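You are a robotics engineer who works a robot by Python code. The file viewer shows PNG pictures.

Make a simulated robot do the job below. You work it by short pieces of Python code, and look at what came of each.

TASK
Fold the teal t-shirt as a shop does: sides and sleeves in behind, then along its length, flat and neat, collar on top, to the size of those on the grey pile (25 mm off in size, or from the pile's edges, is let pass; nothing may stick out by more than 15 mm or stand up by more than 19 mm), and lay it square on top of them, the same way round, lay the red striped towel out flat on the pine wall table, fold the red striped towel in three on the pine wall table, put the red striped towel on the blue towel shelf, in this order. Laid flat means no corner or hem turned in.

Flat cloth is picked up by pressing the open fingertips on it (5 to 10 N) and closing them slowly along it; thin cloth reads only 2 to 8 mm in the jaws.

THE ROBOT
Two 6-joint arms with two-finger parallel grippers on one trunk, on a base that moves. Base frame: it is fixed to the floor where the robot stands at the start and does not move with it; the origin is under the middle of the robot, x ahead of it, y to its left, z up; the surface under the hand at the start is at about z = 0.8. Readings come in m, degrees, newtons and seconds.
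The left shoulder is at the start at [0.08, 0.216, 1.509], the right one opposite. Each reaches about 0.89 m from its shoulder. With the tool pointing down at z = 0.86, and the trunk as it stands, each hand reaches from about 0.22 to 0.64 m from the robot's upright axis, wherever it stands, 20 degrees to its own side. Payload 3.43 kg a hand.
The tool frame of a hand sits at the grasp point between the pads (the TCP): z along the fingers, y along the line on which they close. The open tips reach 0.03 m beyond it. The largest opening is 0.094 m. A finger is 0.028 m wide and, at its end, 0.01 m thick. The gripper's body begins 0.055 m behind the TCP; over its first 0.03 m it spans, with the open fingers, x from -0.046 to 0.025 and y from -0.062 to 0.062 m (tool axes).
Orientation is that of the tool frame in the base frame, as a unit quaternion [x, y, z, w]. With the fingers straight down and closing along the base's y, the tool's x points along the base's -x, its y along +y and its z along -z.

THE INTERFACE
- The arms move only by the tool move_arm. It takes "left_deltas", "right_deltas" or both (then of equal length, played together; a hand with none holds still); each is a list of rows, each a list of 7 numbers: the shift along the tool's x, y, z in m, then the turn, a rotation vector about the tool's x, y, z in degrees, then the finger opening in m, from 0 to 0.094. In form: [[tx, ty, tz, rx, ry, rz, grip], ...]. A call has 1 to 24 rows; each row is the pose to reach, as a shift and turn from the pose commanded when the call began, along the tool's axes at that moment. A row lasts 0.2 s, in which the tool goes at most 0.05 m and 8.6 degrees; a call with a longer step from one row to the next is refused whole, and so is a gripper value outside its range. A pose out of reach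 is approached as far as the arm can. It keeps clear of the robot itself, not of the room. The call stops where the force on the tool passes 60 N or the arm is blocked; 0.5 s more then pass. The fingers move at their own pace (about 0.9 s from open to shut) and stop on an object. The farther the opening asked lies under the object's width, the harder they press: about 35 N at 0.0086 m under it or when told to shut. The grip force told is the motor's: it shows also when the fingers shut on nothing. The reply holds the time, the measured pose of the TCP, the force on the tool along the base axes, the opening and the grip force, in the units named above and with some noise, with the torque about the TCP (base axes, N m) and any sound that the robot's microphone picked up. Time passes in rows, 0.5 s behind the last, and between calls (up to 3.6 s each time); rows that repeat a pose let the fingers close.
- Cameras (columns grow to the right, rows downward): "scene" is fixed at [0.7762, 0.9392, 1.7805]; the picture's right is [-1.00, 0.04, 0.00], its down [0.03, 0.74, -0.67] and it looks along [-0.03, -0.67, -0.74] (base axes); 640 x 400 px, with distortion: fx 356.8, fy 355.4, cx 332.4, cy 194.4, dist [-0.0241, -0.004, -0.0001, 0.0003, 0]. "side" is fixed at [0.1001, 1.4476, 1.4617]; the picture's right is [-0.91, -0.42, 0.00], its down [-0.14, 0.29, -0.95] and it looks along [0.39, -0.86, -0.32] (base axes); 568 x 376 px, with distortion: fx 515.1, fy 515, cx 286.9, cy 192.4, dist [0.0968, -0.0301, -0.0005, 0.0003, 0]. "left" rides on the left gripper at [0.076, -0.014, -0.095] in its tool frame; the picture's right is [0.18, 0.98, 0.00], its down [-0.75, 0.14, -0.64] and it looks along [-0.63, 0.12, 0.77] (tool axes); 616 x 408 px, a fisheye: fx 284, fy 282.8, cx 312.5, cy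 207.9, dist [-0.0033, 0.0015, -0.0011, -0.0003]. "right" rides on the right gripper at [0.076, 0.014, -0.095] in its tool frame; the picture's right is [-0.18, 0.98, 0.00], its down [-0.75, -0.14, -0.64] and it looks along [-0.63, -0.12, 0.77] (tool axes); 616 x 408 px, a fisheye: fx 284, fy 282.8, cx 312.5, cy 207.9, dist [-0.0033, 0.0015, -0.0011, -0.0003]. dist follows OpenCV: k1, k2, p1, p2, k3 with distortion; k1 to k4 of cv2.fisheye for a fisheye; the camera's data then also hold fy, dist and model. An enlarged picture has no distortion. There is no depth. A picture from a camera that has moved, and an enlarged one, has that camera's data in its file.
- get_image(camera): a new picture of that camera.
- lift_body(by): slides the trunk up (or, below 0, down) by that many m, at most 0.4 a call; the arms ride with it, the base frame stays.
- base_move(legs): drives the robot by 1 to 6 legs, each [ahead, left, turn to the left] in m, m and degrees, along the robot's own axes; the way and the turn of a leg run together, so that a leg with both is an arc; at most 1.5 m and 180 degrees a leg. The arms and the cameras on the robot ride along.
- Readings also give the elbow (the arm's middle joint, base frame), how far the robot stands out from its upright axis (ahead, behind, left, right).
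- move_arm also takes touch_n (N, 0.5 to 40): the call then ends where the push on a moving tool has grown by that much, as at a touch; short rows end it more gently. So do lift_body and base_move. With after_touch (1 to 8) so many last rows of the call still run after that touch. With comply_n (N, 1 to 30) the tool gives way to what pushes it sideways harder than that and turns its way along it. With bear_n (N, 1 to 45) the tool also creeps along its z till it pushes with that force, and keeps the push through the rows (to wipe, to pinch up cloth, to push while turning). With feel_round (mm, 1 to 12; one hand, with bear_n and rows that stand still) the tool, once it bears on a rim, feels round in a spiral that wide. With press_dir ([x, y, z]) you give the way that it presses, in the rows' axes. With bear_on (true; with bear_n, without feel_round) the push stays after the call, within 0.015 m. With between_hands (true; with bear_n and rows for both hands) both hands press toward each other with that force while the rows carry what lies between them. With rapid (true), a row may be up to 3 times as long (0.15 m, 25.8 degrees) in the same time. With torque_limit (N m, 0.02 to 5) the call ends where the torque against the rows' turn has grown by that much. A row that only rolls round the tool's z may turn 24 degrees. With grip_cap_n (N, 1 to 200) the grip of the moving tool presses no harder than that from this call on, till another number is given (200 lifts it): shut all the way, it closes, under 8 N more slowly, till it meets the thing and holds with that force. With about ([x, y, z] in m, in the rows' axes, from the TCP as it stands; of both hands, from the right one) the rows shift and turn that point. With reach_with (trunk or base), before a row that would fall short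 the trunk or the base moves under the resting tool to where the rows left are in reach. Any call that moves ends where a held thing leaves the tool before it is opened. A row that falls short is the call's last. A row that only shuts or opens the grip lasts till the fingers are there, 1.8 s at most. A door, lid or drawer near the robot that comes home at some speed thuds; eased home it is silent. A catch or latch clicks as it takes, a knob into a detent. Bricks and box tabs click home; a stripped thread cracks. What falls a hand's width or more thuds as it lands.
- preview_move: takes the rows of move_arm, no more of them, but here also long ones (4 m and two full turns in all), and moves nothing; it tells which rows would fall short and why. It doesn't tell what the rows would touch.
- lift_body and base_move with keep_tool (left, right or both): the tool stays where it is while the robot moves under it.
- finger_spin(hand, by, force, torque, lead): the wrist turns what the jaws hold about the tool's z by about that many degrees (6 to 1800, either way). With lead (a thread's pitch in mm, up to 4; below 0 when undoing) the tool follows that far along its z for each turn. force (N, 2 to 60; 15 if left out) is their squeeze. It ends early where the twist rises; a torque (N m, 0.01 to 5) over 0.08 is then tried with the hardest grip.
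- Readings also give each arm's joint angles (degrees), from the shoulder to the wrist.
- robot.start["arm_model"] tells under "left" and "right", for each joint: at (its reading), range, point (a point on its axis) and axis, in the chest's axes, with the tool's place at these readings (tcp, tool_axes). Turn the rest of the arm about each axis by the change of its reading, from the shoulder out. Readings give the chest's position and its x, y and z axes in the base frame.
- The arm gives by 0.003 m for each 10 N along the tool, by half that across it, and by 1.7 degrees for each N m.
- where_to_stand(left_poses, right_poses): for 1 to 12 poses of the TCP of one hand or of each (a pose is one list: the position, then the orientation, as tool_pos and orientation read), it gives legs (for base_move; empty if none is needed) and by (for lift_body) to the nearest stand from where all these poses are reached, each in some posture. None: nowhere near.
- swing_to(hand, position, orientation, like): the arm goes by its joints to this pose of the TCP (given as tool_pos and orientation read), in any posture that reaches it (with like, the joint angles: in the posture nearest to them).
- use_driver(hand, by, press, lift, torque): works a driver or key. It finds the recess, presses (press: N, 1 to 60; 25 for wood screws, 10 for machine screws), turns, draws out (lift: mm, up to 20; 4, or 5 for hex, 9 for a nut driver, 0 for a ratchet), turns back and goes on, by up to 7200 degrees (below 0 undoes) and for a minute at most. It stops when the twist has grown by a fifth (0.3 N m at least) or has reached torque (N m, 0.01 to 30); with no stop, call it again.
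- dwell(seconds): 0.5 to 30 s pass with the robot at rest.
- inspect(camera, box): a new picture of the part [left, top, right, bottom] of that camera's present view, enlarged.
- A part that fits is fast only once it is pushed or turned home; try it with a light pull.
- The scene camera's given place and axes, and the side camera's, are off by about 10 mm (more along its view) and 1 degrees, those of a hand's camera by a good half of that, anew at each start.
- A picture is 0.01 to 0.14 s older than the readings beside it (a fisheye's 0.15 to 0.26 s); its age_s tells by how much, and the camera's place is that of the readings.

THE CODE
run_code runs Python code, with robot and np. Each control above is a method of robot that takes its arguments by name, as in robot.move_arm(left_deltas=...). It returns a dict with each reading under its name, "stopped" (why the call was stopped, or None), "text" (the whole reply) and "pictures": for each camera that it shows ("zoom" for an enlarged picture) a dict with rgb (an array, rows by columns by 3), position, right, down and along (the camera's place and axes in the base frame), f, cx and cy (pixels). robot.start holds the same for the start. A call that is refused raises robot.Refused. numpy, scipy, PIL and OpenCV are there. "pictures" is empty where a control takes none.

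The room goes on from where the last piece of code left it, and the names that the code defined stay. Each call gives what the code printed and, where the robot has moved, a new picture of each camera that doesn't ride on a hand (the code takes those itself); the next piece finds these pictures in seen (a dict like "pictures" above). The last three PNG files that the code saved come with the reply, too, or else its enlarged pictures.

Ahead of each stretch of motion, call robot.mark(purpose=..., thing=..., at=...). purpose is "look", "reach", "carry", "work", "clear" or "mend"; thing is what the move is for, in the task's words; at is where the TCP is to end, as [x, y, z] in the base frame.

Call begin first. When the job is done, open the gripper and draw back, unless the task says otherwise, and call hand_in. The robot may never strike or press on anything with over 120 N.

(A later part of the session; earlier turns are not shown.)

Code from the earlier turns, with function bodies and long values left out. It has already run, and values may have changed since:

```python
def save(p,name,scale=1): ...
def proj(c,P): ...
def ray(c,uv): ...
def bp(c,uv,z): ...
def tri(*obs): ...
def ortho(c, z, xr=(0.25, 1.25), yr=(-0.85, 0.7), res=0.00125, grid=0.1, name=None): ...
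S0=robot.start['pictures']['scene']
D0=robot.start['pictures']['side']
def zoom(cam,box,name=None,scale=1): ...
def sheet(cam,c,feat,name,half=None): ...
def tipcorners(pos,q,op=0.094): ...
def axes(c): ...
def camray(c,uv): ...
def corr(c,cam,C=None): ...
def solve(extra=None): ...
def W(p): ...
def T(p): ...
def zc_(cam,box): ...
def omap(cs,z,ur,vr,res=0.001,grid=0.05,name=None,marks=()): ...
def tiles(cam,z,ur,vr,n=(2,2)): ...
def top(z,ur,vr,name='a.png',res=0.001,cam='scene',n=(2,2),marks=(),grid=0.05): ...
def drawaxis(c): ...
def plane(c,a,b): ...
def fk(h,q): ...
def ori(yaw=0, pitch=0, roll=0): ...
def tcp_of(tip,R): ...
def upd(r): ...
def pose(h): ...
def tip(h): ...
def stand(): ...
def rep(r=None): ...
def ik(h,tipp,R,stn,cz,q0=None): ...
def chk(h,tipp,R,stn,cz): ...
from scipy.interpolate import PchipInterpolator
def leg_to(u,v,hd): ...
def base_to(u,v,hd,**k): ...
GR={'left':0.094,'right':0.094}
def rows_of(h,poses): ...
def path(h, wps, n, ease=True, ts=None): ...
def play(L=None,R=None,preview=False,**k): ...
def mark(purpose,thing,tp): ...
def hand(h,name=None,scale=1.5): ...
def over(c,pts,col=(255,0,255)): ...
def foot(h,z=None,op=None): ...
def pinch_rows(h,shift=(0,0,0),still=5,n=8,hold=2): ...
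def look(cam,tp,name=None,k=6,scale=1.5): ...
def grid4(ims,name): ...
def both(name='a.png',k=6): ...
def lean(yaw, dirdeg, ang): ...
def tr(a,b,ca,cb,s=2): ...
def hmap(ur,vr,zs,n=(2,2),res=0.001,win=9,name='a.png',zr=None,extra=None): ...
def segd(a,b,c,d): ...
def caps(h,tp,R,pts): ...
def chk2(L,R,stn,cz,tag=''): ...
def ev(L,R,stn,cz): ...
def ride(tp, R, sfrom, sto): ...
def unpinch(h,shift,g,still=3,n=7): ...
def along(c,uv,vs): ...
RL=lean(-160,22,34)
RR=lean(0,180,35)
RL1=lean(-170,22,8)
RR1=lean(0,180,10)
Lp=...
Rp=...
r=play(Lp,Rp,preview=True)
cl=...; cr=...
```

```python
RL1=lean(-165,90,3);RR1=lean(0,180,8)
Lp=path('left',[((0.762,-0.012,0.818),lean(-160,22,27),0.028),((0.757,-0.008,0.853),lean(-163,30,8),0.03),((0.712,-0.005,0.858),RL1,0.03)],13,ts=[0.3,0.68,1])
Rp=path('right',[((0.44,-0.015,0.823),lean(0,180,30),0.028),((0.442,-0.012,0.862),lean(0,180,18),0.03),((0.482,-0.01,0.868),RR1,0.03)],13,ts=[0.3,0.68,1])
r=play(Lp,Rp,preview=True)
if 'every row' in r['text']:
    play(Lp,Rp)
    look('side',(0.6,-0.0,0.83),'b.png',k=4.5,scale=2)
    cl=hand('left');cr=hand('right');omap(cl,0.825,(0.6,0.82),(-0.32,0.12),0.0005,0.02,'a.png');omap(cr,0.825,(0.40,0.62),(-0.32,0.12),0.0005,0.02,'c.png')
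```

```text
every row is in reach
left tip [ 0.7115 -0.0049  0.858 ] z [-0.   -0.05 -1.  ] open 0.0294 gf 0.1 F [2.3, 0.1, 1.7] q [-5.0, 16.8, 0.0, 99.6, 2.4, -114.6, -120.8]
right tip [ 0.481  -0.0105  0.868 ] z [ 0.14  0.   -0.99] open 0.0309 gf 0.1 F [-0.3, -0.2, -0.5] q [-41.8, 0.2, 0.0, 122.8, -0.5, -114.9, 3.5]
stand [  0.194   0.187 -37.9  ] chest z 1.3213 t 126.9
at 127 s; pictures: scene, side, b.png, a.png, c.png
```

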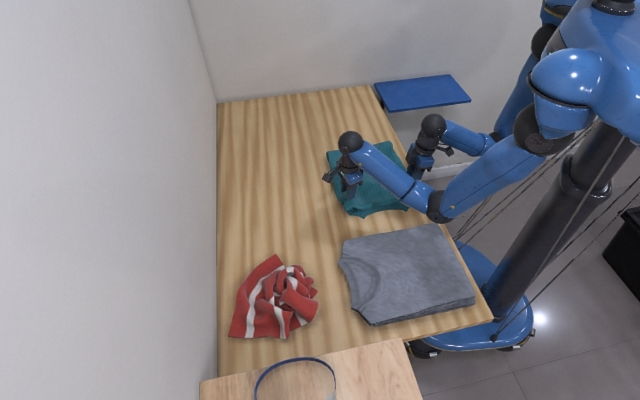

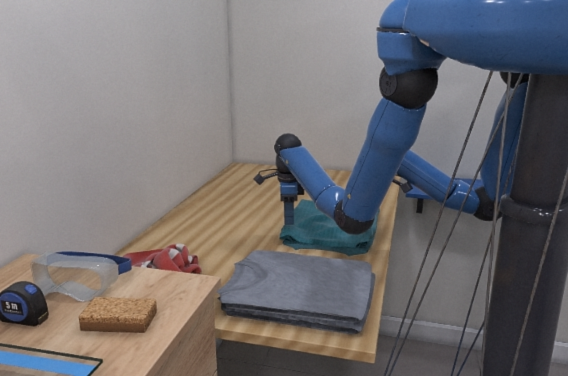

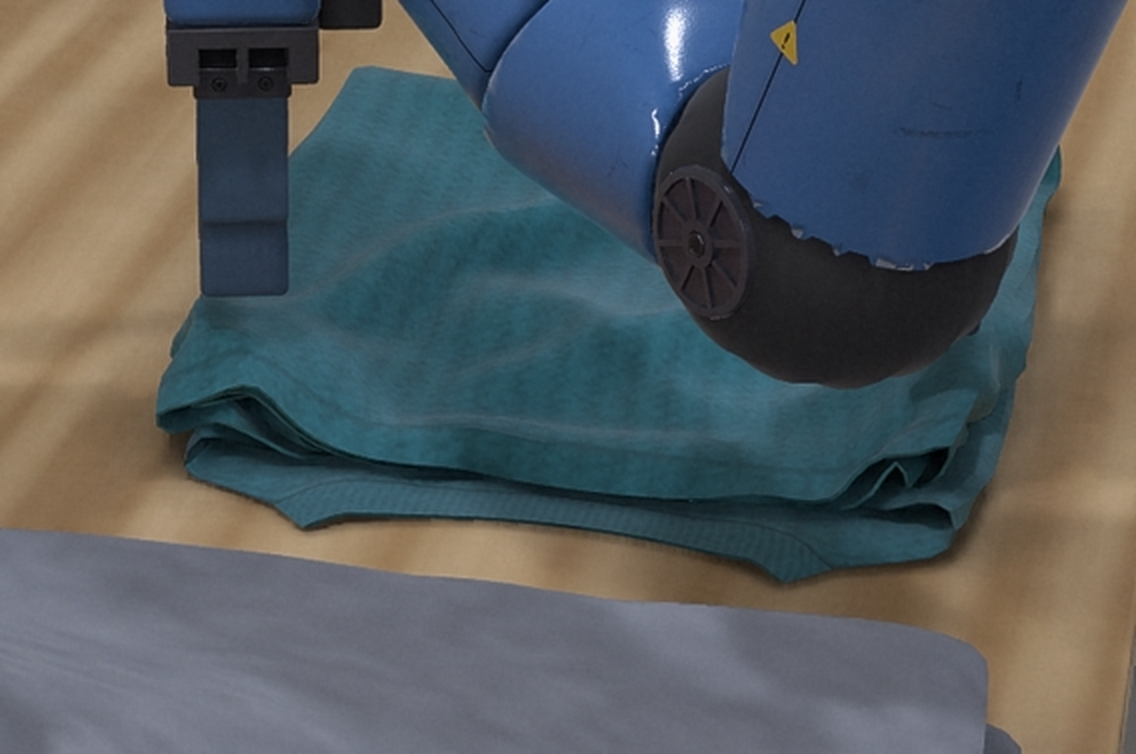

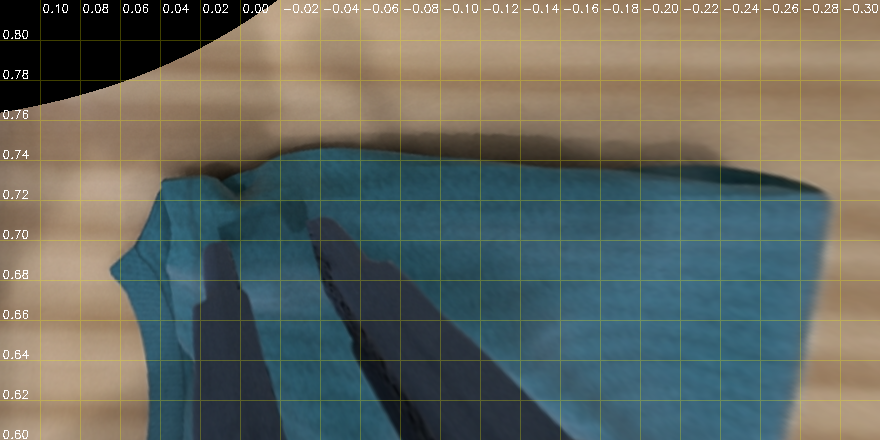

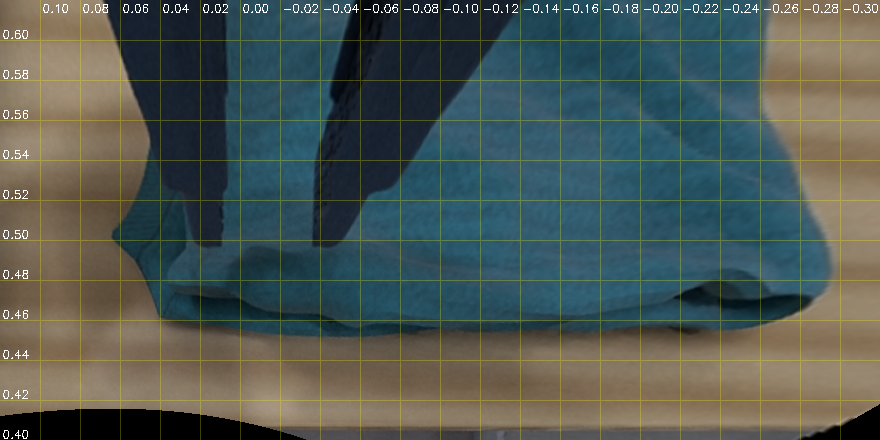

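```python
RL1=lean(-170,90,1);RR1=lean(0,180,3)
Lp=path('left',[((0.706,0.002,0.835),RL1,0.03),((0.704,0.002,0.817),RL1,0.03)],5);Rp=path('right',[((0.487,-0.002,0.84),RR1,0.03),((0.488,-0.002,0.817),RR1,0.03)],5)
play(Lp,Rp)
def slide(h,d,still=3,n=4):
    p=tip(h);R=pose(h)[1];return [(p,R,GR[h])]*still+[(p+np.array(d)*i/n,R,GR[h]) for i in range(1,n+1)]
play(slide('left',(-0.010,0,0)),slide('right',(-0.005,0,0)),bear_n=6)
Lp=path('left',[(tip('left')+[0,0,0.042],lean(-168,140,4),0.03)],4);Rp=path('right',[(tip('right')+[0,0,0.05],lean(0,180,8),0.03)],4)
play(Lp,Rp)
look('side',(0.6,-0.0,0.83),'b.png',k=4.5,scale=2)
cl=hand('left');cr=hand('right');omap(cl,0.82,(0.6,0.82),(-0.32,0.12),0.0005,0.02,'a.png');omap(cr,0.82,(0.40,0.62),(-0.32,0.12),0.0005,0.02,'c.png');
```

```text
left tip [0.7038 0.0015 0.8175] z [-0.   -0.02 -1.  ] open 0.0294 gf 0.0 F [1.0, -0.5, 3.7] q [-5.8, 14.2, 0.0, 95.8, 0.9, -109.3, -125.9]
right tip [ 0.4886 -0.0024  0.8172] z [ 0.06 -0.   -1.  ] open 0.0279 gf 0.4 F [-1.3, -0.5, 2.3] q [-43.0, 1.4, 0.0, 111.9, -0.4, -110.1, 4.8]
stand [  0.194   0.187 -37.9  ] chest z 1.3213 t 128.5
left tip [0.6945 0.0016 0.8143] z [-0.   -0.02 -1.  ] open 0.0294 gf 0.0 F [2.1, -0.4, 3.9] q [-6.6, 13.0, 0.0, 96.9, 0.8, -109.1, -125.1]
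right tip [ 0.4841 -0.0019  0.8128] z [ 0.06 -0.01 -1.  ] open 0.0279 gf 0.9 F [1.6, 0.3, 4.1] q [-43.3, 0.5, 0.0, 112.2, -0.6, -109.3, 4.9]
stand [  0.194   0.187 -37.9  ] chest z 1.3213 t 130.5
left tip [0.6936 0.0018 0.8563] z [ 0.05 -0.05 -1.  ] open 0.0294 gf 0.0 F [0.2, 0.4, 1.1] q [-7.3, 12.7, 0.0, 105.0, -0.5, -113.6, -122.8]
right tip [ 0.4836 -0.0021  0.8622] z [ 0.13  0.   -0.99] open 0.0309 gf 0.0 F [0.7, -0.1, -1.4] q [-43.1, 0.5, 0.0, 121.3, -0.5, -114.2, 4.7]
stand [  0.194   0.187 -37.9  ] chest z 1.3213 t 131.9
at 132 s; pictures: scene, side, b.png, a.png, c.png
```

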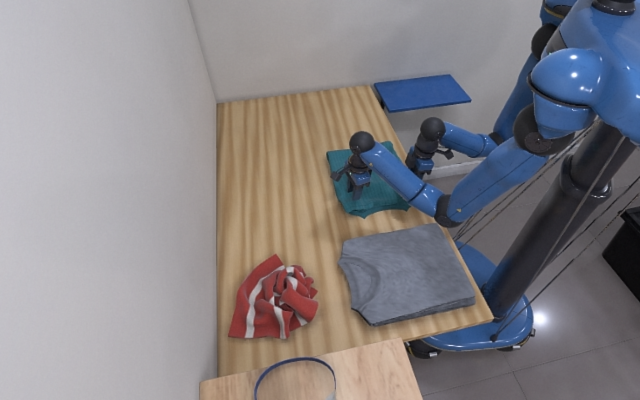

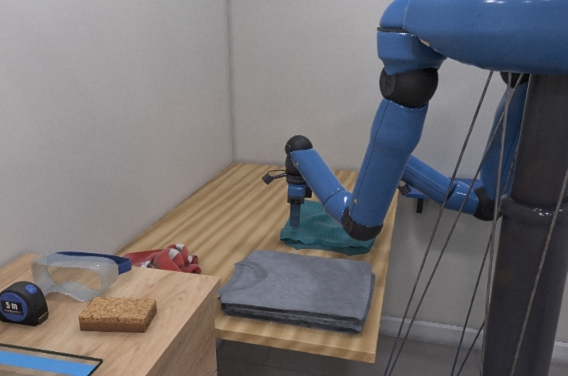

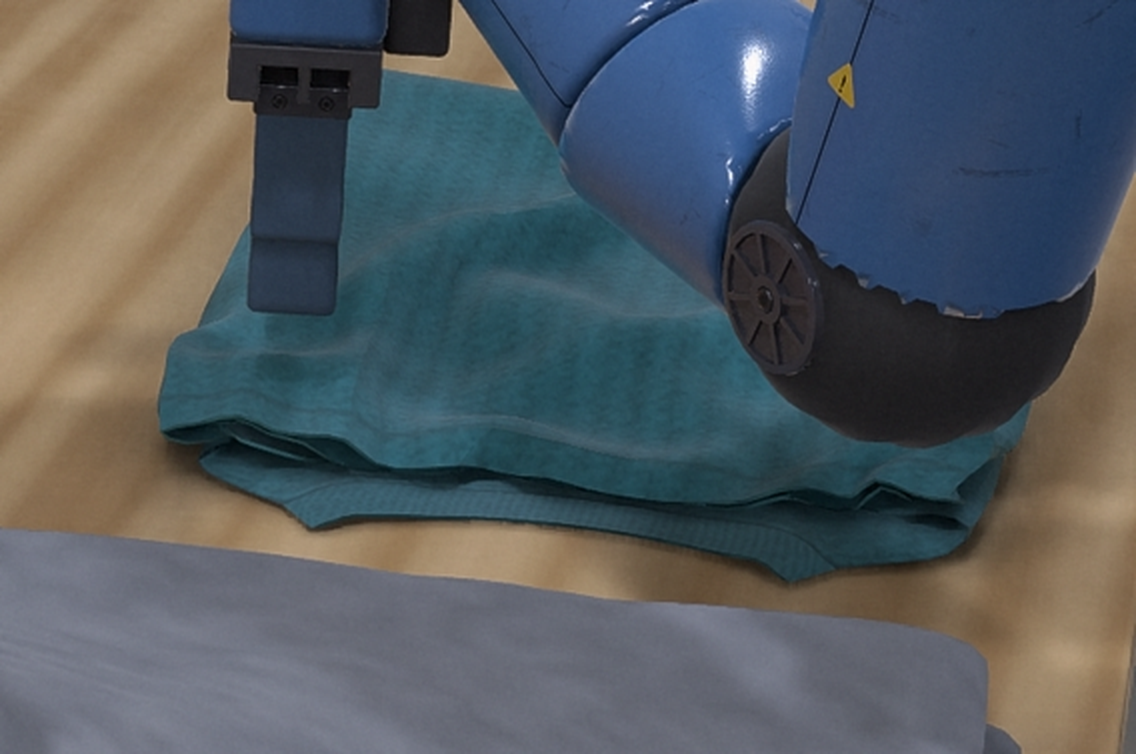

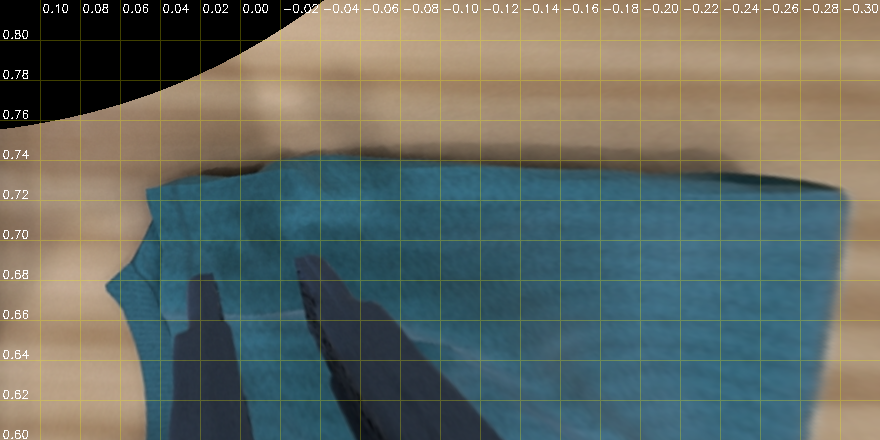

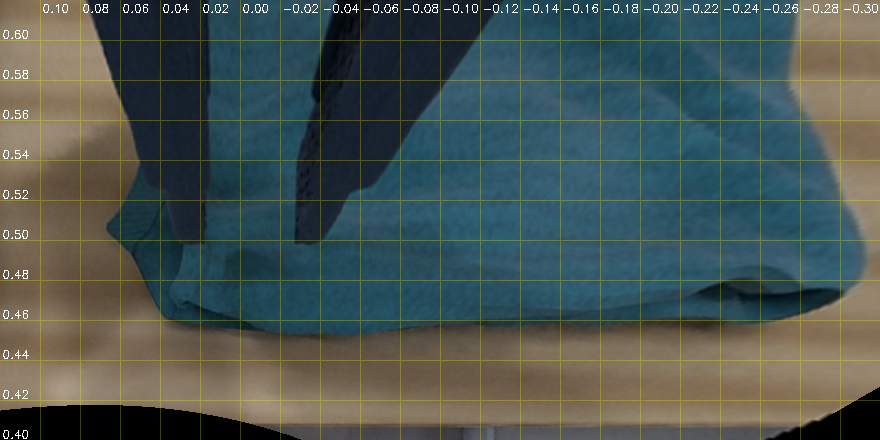

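```python
Sc=corr(S0,'scene');Sd=corr(D0,'side')
print('chest top corner',tr((402,339),(219,274),Sc,Sd,1))
for p,z in (((603,258),0),((640,305),0),((620,212),0.3),((620,212),0.4)): print('box',np.round(T(bp(Sc,p,z)),3))
s3=(0.2,0.08,-45)
GL=lean(-180,-90,6);GRr=lean(0,-90,6)
chk2(((0.70,-0.268,0.80),GL),((0.492,-0.272,0.80),GRr),s3,1.32,'grip')
for z,cz,a in ((0.99,1.505,5),(1.1,1.505,22),(1.21,1.505,32),(1.21,1.505,40)):
    chk2(((0.70,-0.27,z),lean(-180,100,a)),((0.492,-0.27,z),lean(0,120,a)),s3,cz,'lift %.2f'%z)
s4=(-0.04,0.30,0)
for u,z,a in ((0.6,1.22,40),(0.81,1.21,30),(0.81,1.21,20),(0.65,1.05,30),(0.52,0.92,45),(0.45,0.85,60),(0.45,0.85,70)):
    chk2(((u,0.405,z),lean(-90,180,a)),((u,0.197,z),lean(90,180,a)),s4,1.505,'lay %.2f'%u)
```

```text
chest top corner (array([0.7236, 0.5367, 0.9606]), [0.0012, 0.0012])
box [-0.822  0.066 -0.   ]
box [-0.815  0.363 -0.   ]
box [-0.819 -0.039  0.3  ]
box [-0.7    0.017  0.4  ]
grip err 0.0 0.0 gap 0.079 (1, 1) [ -13   34   62   -3 -101 -122] [ -22   12   96    6 -110  -21] elb z 1.04 0.97
lift 0.99 err 0.0 0.0 gap 0.080 (1, 1) [ -11   27   75    2  -97 -124] [ -27    8  102   -3 -106  -19] elb z 1.20 1.15
lift 1.10 err 0.0 0.0 gap 0.100 (1, 2) [  -7   21  101   10 -102 -124] [ -34    7  122  -18 -113  -20] elb z 1.18 1.15
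lift 1.21 err 0.0 21.8 gap 0.103 (1, 3) [  -5   25  114   16 -110 -120] [ -40   10  134  -31 -115  -26] elb z 1.19 1.15
lift 1.21 err 0.0 0.1 gap 0.111 (1, 3) [  -3   20  118   20 -102 -121] [ -43   10  135  -37 -115  -27] elb z 1.18 1.15
lay 0.60 err 0.0 0.0 gap 0.108 (1, 1) [-15  24 113 -10 -99 -80] [-15  24 113 -10 -99 -80] elb z 1.19 1.19
lay 0.81 err 0.0 0.0 gap 0.108 (1, 1) [-10  65  37  -5 -72 -80] [-10  65  37  -5 -72 -80] elb z 1.38 1.39
lay 0.81 err 13.9 14.3 gap 0.114 (2, 2) [ -9  77  14  -3 -69 -80] [ -9  77  14  -3 -69 -80] elb z 1.46 1.46
lay 0.65 err 0.0 0.0 gap 0.108 (1, 1) [-13  26  81  -6 -78 -78] [-13  26  81  -7 -78 -77] elb z 1.19 1.20
lay 0.52 err 0.0 0.0 gap 0.108 (1, 1) [-19  -3  90 -19 -45 -62] [-20  -3  90 -20 -45 -62] elb z 1.14 1.14
lay 0.45 err 0.0 0.0 gap 0.108 (1, 1) [-28 -11  75 -75 -25  -1] [-29 -11  74 -75 -25  -1] elb z 1.14 1.14
lay 0.45 err 0.0 0.0 gap 0.108 (1, 1) [ -30   -9   64 -111  -30   35] [ -31   -9   64 -110  -31   35] elb z 1.14 1.14
at 132 s; pictures: none, as the robot has not moved
```

```python
mark('reach','teal t-shirt',(0.70,-0.268,0.805))
aL=ride((0.70,-0.262,0.868),lean(-180,-90,0),s3,stand());aR=ride((0.492,-0.268,0.868),lean(0,130,5),s3,stand())
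print(aL[0],aR[0])
Lp=path('left',[(tip('left')+[0.015,-0.03,0.008],lean(-170,140,5),0.04),(aL[0],aL[1],0.046)],9);Rp=path('right',[(tip('right')+[0.01,-0.03,0.004],lean(2,170,8),0.04),(aR[0],aR[1],0.046)],9)
r=play(Lp,Rp,preview=True)
if 'every row' in r['text']:
    play(Lp,Rp);base_to(*s3)
    cl=hand('left');cr=hand('right')
    omap(cl,0.815,(0.56,0.8),(-0.36,-0.14),0.0004,0.02,'a.png',foot('left',0.815));omap(cr,0.815,(0.40,0.64),(-0.36,-0.14),0.0004,0.02,'b.png',foot('right',0.815))
    top(0.815,(0.40,0.8),(-0.36,0.12),'c.png',n=(1,2),res=0.0006,grid=0.02)
```

```text
[ 0.73292594 -0.09028321  0.868     ] [ 0.52726251 -0.12194631  0.868     ]
right hand would fall short: row 7, 8, 9 (row 7: joint 5 at its end (1 is at the shoulder); short by 0.008 m and 1.0 degrees; the last pose is in reach with the trunk moved by 0.05 m; with reach_with the robot looks for a place from which the rows are in reach)
at 132 s; pictures: scene, side
```

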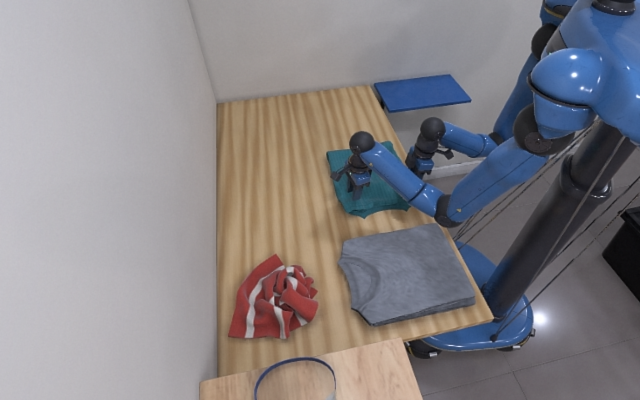

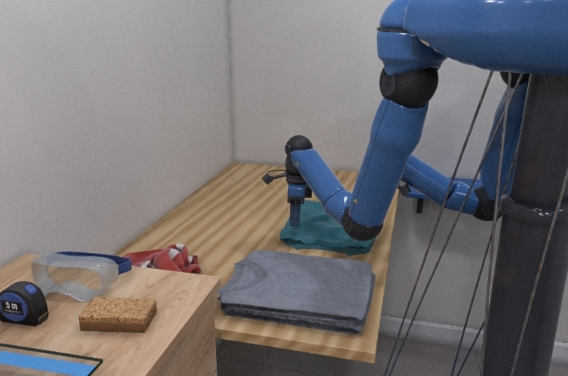

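```python
aL=ride((0.70,-0.262,0.862),lean(-180,-90,0),s3,stand());aR=ride((0.492,-0.268,0.862),lean(0,165,8),s3,stand())
Lp=path('left',[(tip('left')+[0.015,-0.03,0.004],lean(-170,140,4),0.04),(aL[0],aL[1],0.046)],9);Rp=path('right',[(tip('right')+[0.012,-0.035,0.0],lean(2,175,8),0.04),(aR[0],aR[1],0.046)],9)
r=play(Lp,Rp,preview=True)
if 'every row' in r['text']:
    play(Lp,Rp);base_to(*s3)
    cl=hand('left');cr=hand('right')
    omap(cl,0.815,(0.56,0.8),(-0.36,-0.14),0.0004,0.02,'a.png',foot('left',0.815));omap(cr,0.815,(0.40,0.64),(-0.36,-0.14),0.0004,0.02,'b.png',foot('right',0.815))
    save(np.hstack([cl['rgb'],cr['rgb']]),'c.png')
```

```text
every row is in reach
left tip [ 0.7332 -0.091   0.8613] z [ 0.  0. -1.] open 0.0456 gf 0.0 F [0.0, 1.5, 2.1] q [-11.2, 30.1, 0.0, 79.2, 0.0, -109.3, -123.9]
right tip [ 0.5267 -0.122   0.8615] z [ 0.14 -0.02 -0.99] open 0.0449 gf 0.0 F [0.3, -0.3, -0.1] q [-25.0, 7.9, 0.0, 112.1, 0.9, -112.1, -19.7]
stand [  0.194   0.187 -37.9  ] chest z 1.3213 t 134.2
left tip [ 0.7007 -0.2633  0.8606] z [ 0.  0. -1.] open 0.0456 gf 0.0 F [1.4, 1.4, 2.3] q [-11.2, 30.1, 0.0, 79.2, 0.0, -109.3, -123.9]
right tip [ 0.4922 -0.2687  0.861 ] z [ 0.14 -0.03 -0.99] open 0.0449 gf 0.0 F [1.0, 0.3, -0.1] q [-25.1, 7.9, 0.0, 112.1, 0.8, -112.1, -19.7]
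stand [  0.197   0.081 -45.   ] chest z 1.3213 t 136.1
at 136 s; pictures: scene, side, a.png, b.png, c.png
```

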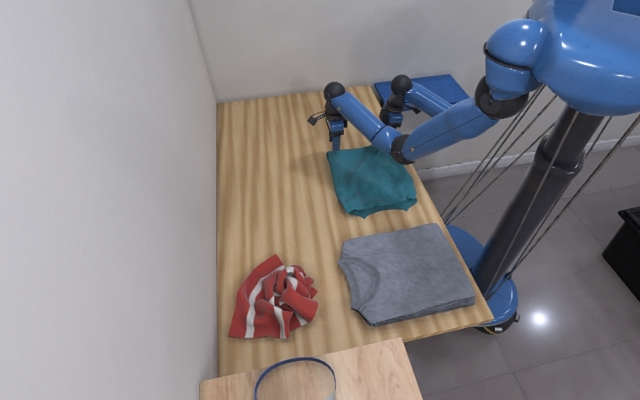

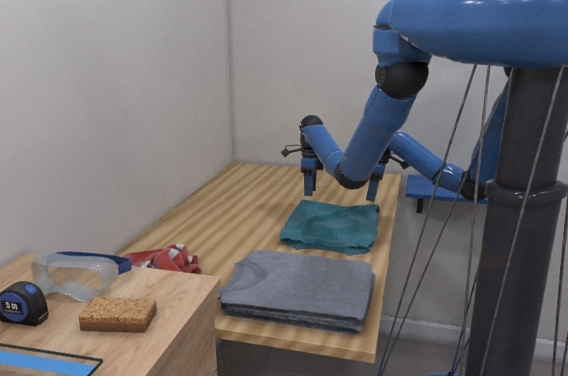

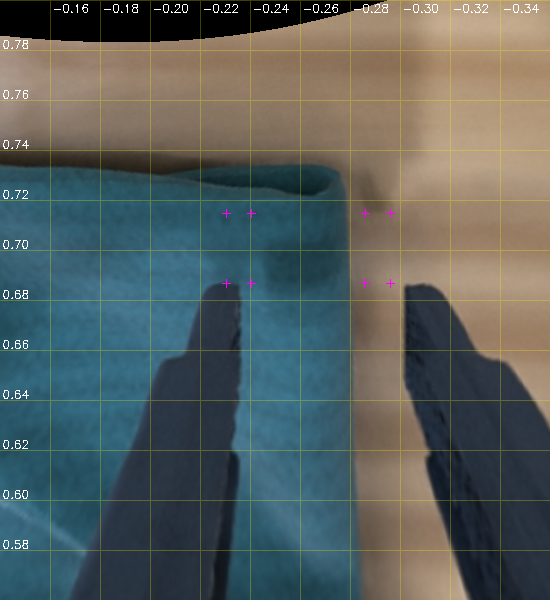

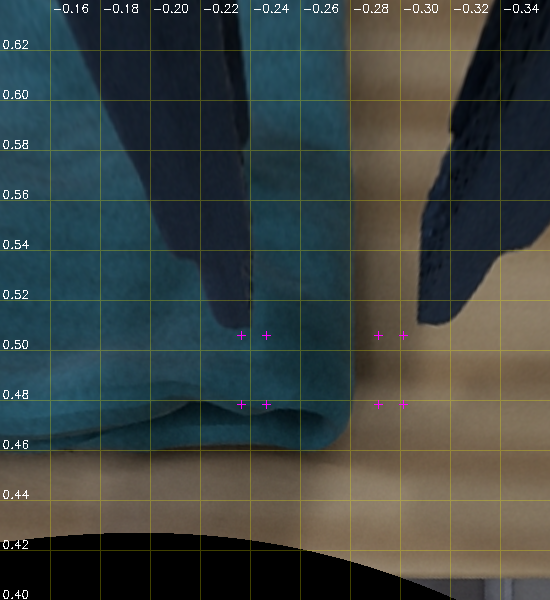

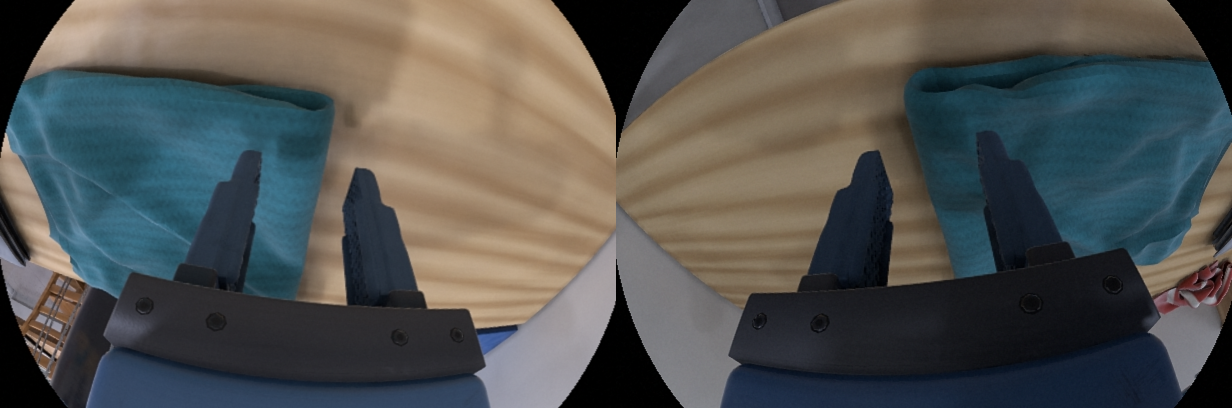

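```python
GL=lean(-180,-90,6);GRr=lean(0,-90,6)
Lp=path('left',[((0.70,-0.272,0.84),lean(-180,-90,3),0.046),((0.70,-0.273,0.813),GL,0.046)],7);Rp=path('right',[((0.495,-0.274,0.838),lean(0,-130,4),0.046),((0.495,-0.275,0.813),GRr,0.046)],7)
r=play(Lp+[((0.70,-0.273,0.798),GL,0.046)],Rp+[((0.495,-0.275,0.798),GRr,0.046)],preview=True)
if 'every row' in r['text']:
    play(Lp,Rp)
    r=play(pinch_rows('left',(0,0.019,0),still=5,n=9,hold=3),pinch_rows('right',(0,0.019,0),still=5,n=9,hold=3),bear_n=8)
    cl=hand('left');cr=hand('right');save(np.hstack([cl['rgb'],cr['rgb']]),'c.png')
    save(zc_('left',[200,70,420,250]),'a.png',1.3);save(zc_('right',[200,50,420,230]),'b.png',1.3)
```

```text
every row is in reach
left tip [ 0.6997 -0.2723  0.8137] z [-0.    0.1  -0.99] open 0.0456 gf 0.2 F [2.0, 1.9, 3.2] q [-13.3, 34.2, 0.0, 63.4, -3.1, -102.5, -122.3]
right tip [ 0.4953 -0.2735  0.8137] z [ 0.    0.1  -0.99] open 0.0449 gf 0.0 F [0.3, 0.5, 1.7] q [-21.8, 12.4, 0.0, 97.4, 5.8, -111.6, -21.0]
stand [  0.197   0.082 -44.9  ] chest z 1.3213 t 138.5
left tip [ 0.6991 -0.2536  0.8106] z [-0.    0.1  -0.99] open 0.0065 gf 28.1 F [0.0, -1.3, 8.3] q [-12.1, 31.3, 0.0, 67.6, -3.0, -104.1, -123.3]
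right tip [ 0.4956 -0.2543  0.8087] z [ 0.    0.1  -0.99] open 0.0086 gf 16.8 F [3.1, -2.7, 7.0] q [-24.2, 11.3, 0.0, 97.8, 5.9, -111.0, -18.8]
stand [  0.197   0.082 -44.9  ] chest z 1.3213 t 142.4
at 142 s; pictures: scene, side, c.png, a.png, b.png
```

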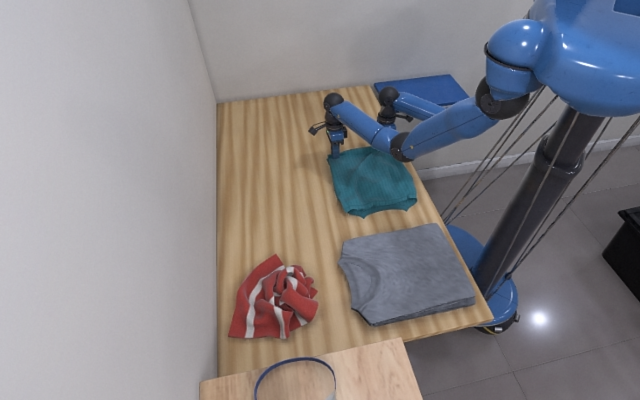

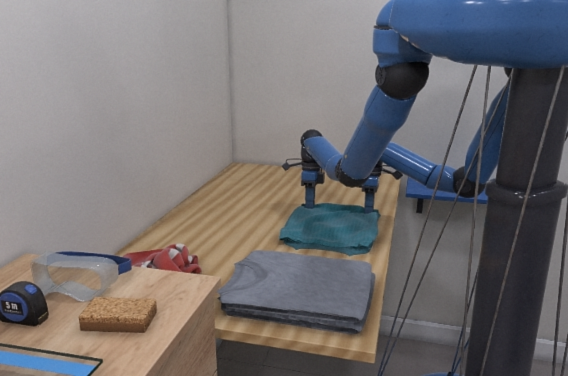

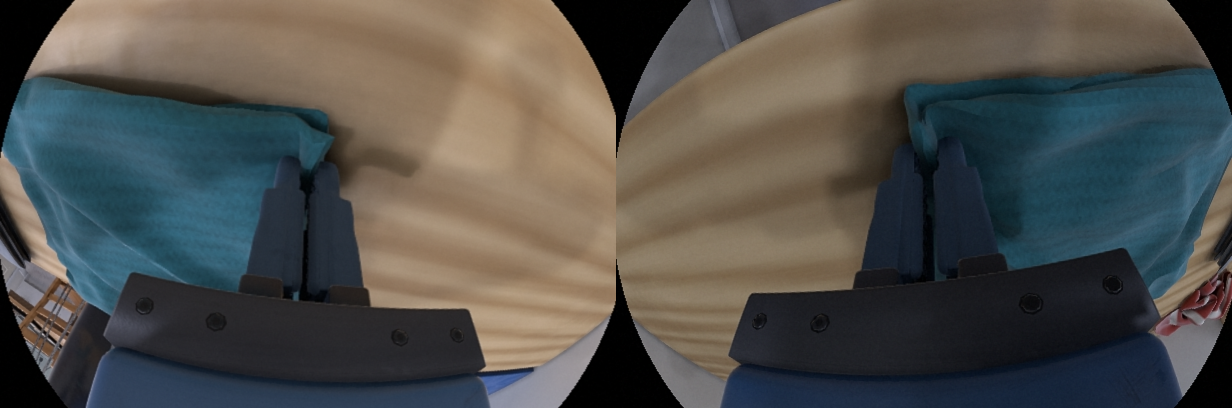

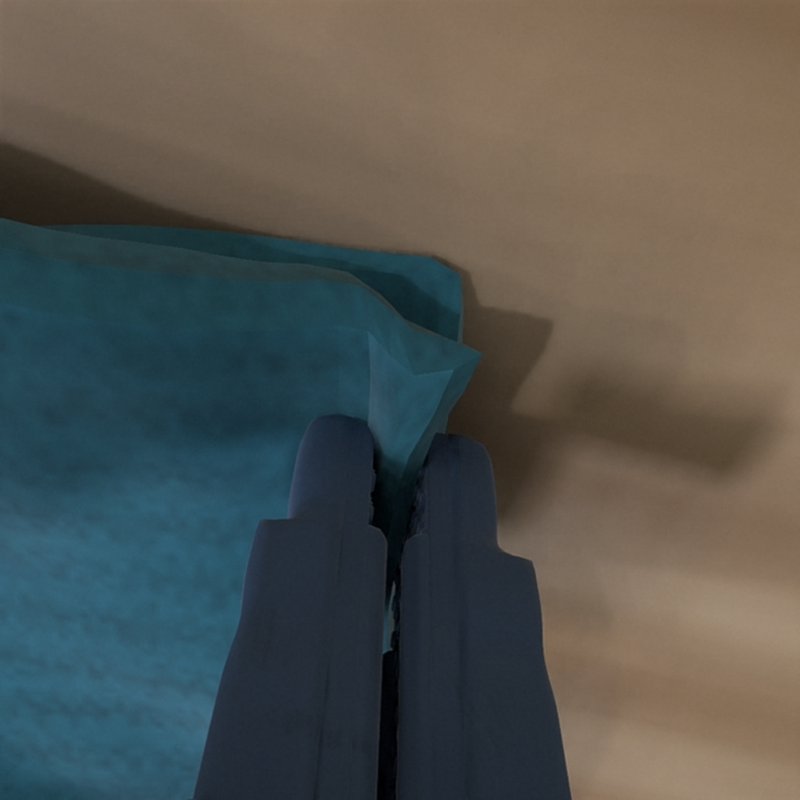

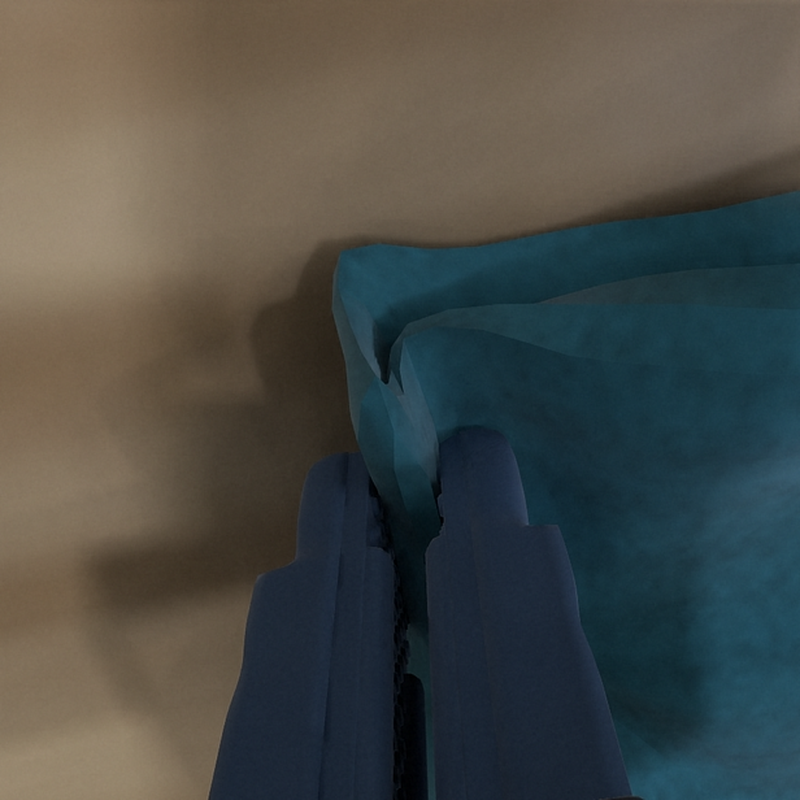

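```python
mark('carry','teal t-shirt',(0.45,0.405,0.85))
r=upd(robot.lift_body(by=0.185));rep(r)
look('side',(0.6,-0.12,0.88),'b.png',k=3,scale=2);look('scene',(0.6,-0.12,0.88),'a.png',k=3.5,scale=1.8)
cl=hand('left');cr=hand('right');save(np.hstack([cl['rgb'],cr['rgb']]),'c.png')
```

```text
left tip [ 0.7002 -0.2529  0.9919] z [-0.01  0.1  -0.99] open 0.0061 gf 25.7 F [0.6, 0.1, 0.2] q [-12.1, 31.2, 0.0, 67.4, -3.1, -103.8, -123.3]
right tip [ 0.4949 -0.2539  0.9896] z [-0.    0.1  -0.99] open 0.0084 gf 15.5 F [0.8, 0.2, -0.3] q [-24.2, 11.1, 0.0, 97.5, 5.9, -110.6, -18.8]
stand [  0.197   0.082 -44.9  ] chest z 1.506 t 145.2
at 145 s; pictures: scene, side, b.png, a.png, c.png
```

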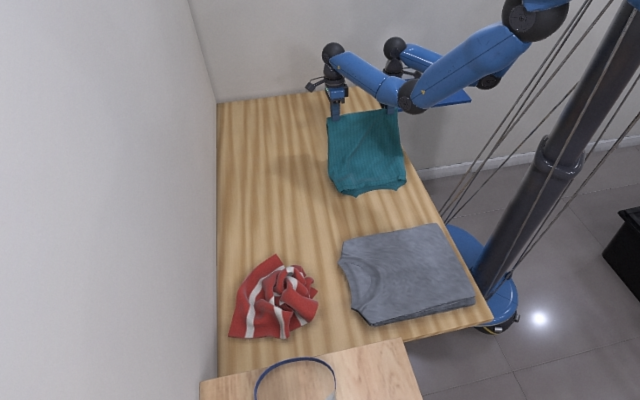

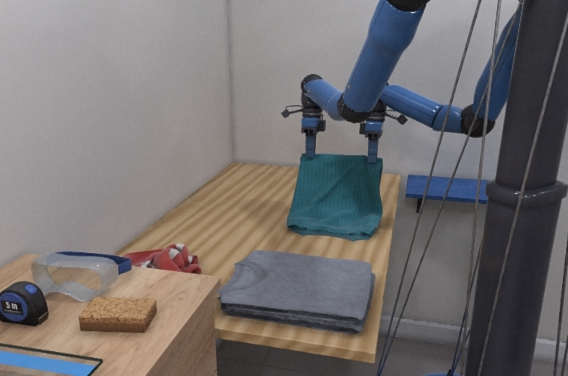

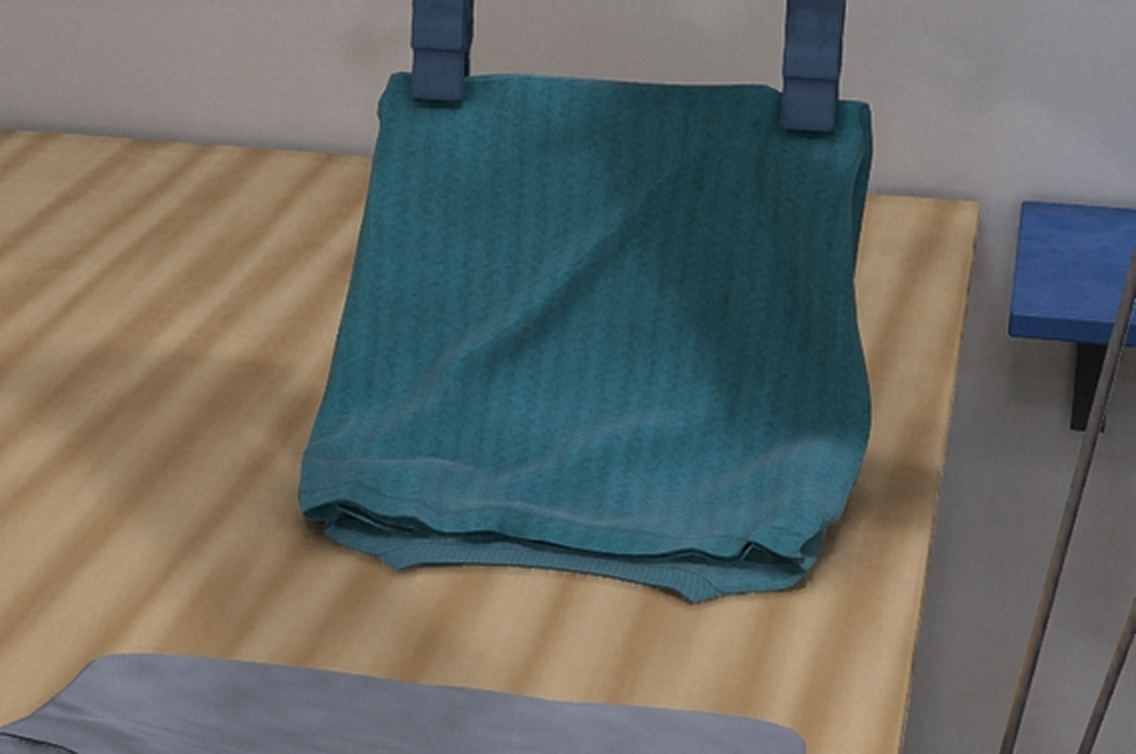

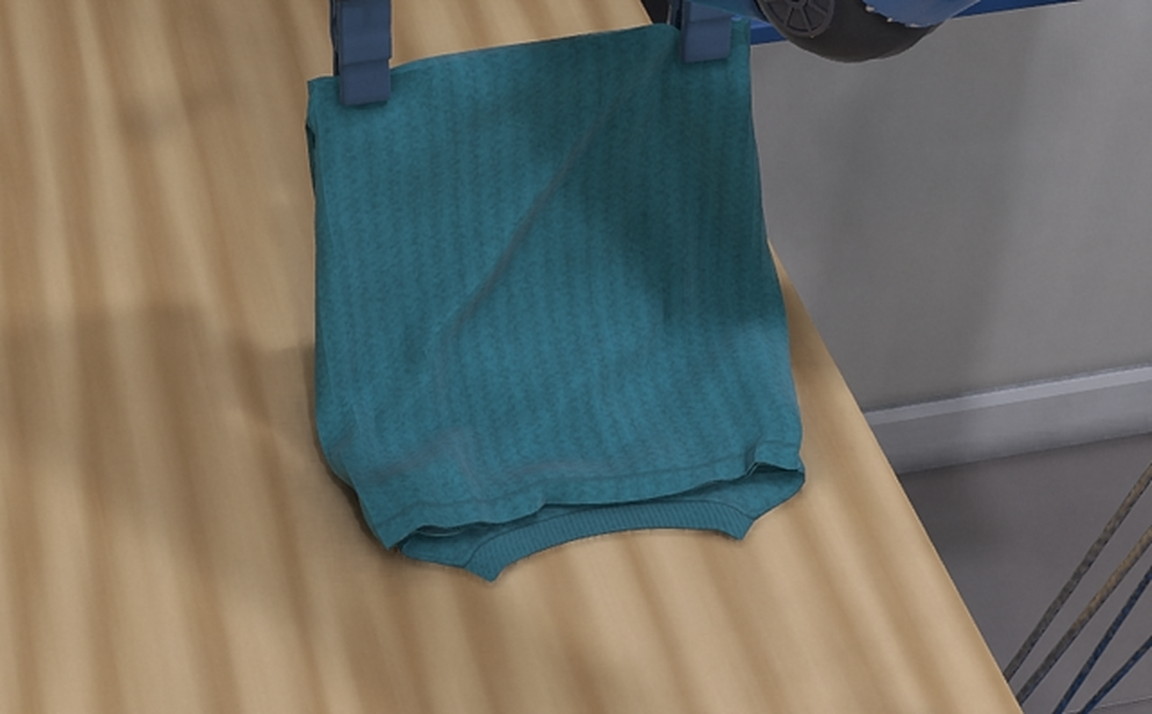

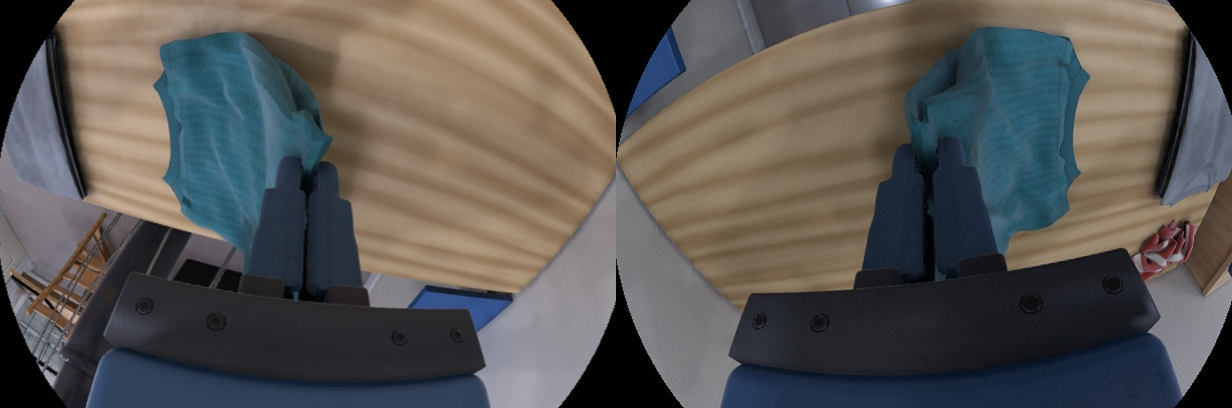

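```python
HW=0.1027
def pair(c,phi,z,a):
    e=np.array([np.cos(np.radians(phi)),np.sin(np.radians(phi)),0]);c=np.array([c[0],c[1],z])
    return (c+HW*e,lean(-180+phi,90+phi,a),0),(c-HW*e,lean(phi,90+phi,a),0)
def pairpath(wps,n,ts=None,ease=True):
    A=np.array(wps,float);ts=np.linspace(0,1,len(A)) if ts is None else np.r_[0,ts]
    s=np.arange(1,n+1)/n
    if ease: s=0.5*s+0.5*(3*s**2-2*s**3)
    o=[pair(r[:2],r[2],r[3],r[4]) for r in PchipInterpolator(ts,A)(np.clip(s,0,1))]
    return [x[0] for x in o],[x[1] for x in o]
Lp,Rp=pairpath([(0.5975,-0.2534,0,0.991,-6),(0.60,-0.275,0,1.075,17),(0.615,-0.31,14,1.16,29),(0.635,-0.35,45,1.225,31)],24)
r=play(Lp,Rp,preview=True)
if 'every row' in r['text']:
    play(Lp,Rp)
    look('side',(0.63,-0.35,1.05),'b.png',k=2.5,scale=1.5);look('scene',(0.63,-0.35,1.05),'a.png',k=2.5,scale=1.5)
```

```text
right hand would fall short: row 7, 8, 9, 10, 11, 12, 13, 14, 15, 16 (row 7: joint 5 at its end (1 is at the shoulder); short by 0.01 m and 2.0 degrees; another posture of the arm reaches the last pose; with reach_with the robot looks for a place from which the rows are in reach)
at 145 s; pictures: scene, side
```

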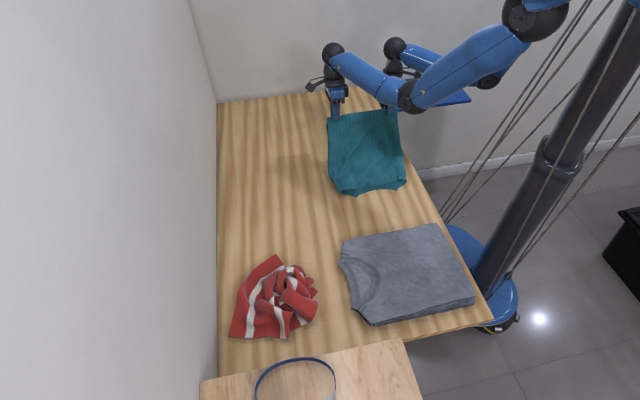

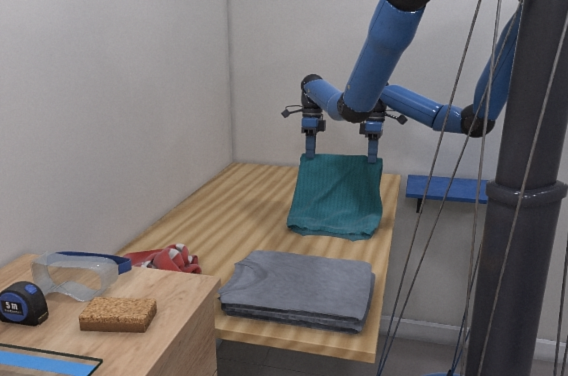

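```python
for wp in ([(0.5975,-0.2534,0,0.991,-6),(0.61,-0.285,4,1.06,20),(0.635,-0.33,18,1.145,32),(0.65,-0.365,45,1.225,33)],
           [(0.5975,-0.2534,0,0.991,-6),(0.62,-0.29,7,1.055,22),(0.645,-0.335,23,1.14,33),(0.655,-0.37,45,1.225,33)],
           [(0.5975,-0.2534,0,0.991,-6),(0.625,-0.30,10,1.05,24),(0.65,-0.345,28,1.135,35),(0.655,-0.37,45,1.225,35)]):
    Lp,Rp=pairpath(wp,24)
    try: r=play(Lp,Rp,preview=True)
    except robot.Refused as e: print(e);continue
    if 'every row' in r['text']: break
if 'every row' in r['text']:
    play(Lp,Rp);print(wp)
    look('side',(0.63,-0.35,1.05),'b.png',k=2.5,scale=1.5);look('scene',(0.63,-0.35,1.05),'a.png',k=2.5,scale=1.5)
```

```text
every row is in reach
left tip [ 0.7204 -0.292   1.2257] z [ 0.39 -0.39 -0.84] open 0.0057 gf 24.9 F [2.0, -0.6, 2.0] q [-14.5, 28.1, 0.0, 111.9, -8.3, -107.5, -80.7]
right tip [ 0.5766 -0.4373  1.2262] z [ 0.39 -0.39 -0.84] open 0.0078 gf 13.9 F [0.8, -1.4, -0.3] q [-15.5, 28.4, 0.0, 111.3, -8.8, -107.2, -79.6]
stand [  0.197   0.082 -44.9  ] chest z 1.506 t 151.2
[(0.5975, -0.2534, 0, 0.991, -6), (0.61, -0.285, 4, 1.06, 20), (0.635, -0.33, 18, 1.145, 32), (0.65, -0.365, 45, 1.225, 33)]
at 152 s; pictures: scene, side, b.png, a.png
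```

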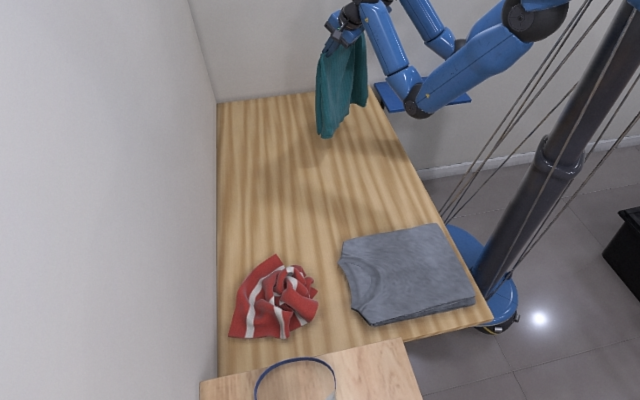

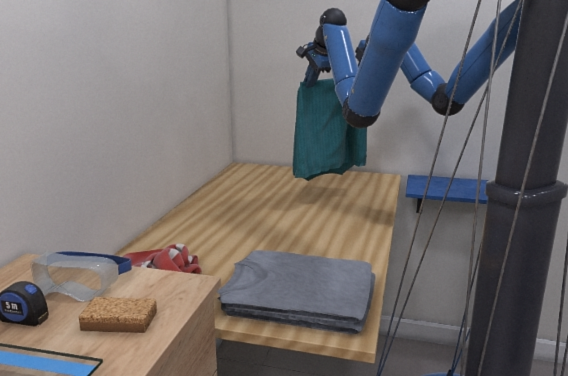

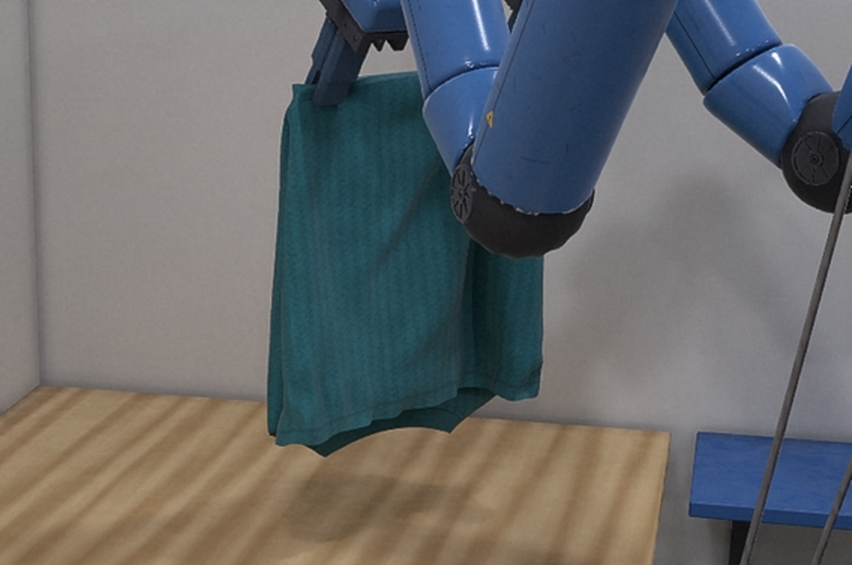

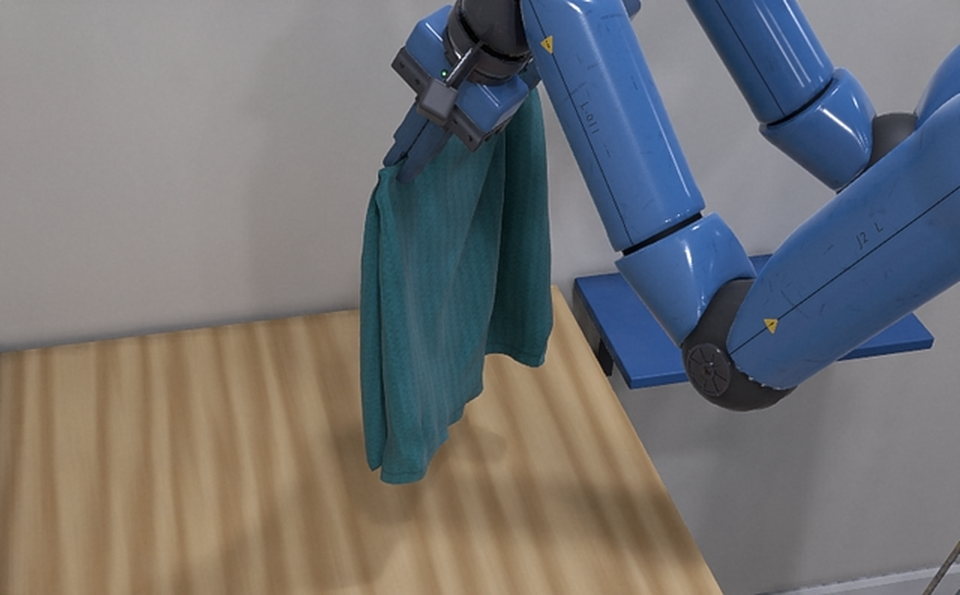

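```python
base_to(-0.03,0.302,0)
c=(tip('left')+tip('right'))/2
a1=look('side',c-[0,0,0.18],'b.png',k=2,scale=2);a2=look('scene',c-[0,0,0.18],'a.png',k=2,scale=2)
cl=hand('left');cr=hand('right');save(np.hstack([cl['rgb'],cr['rgb']]),'c.png')
```

```text
left tip [0.603  0.4076 1.2268] z [ 0.55 -0.   -0.84] open 0.0055 gf 24.8 F [1.0, 0.0, 1.1] q [-14.6, 28.0, 0.0, 111.9, -8.3, -107.4, -80.4]
right tip [0.6041 0.2028 1.2269] z [ 0.55 -0.   -0.84] open 0.0076 gf 13.4 F [1.9, 0.3, -0.4] q [-15.5, 28.4, 0.0, 111.3, -8.8, -107.1, -79.6]
stand [-0.031  0.3   -0.1  ] chest z 1.506 t 155.6
at 157 s; pictures: scene, side, b.png, a.png, c.png
```

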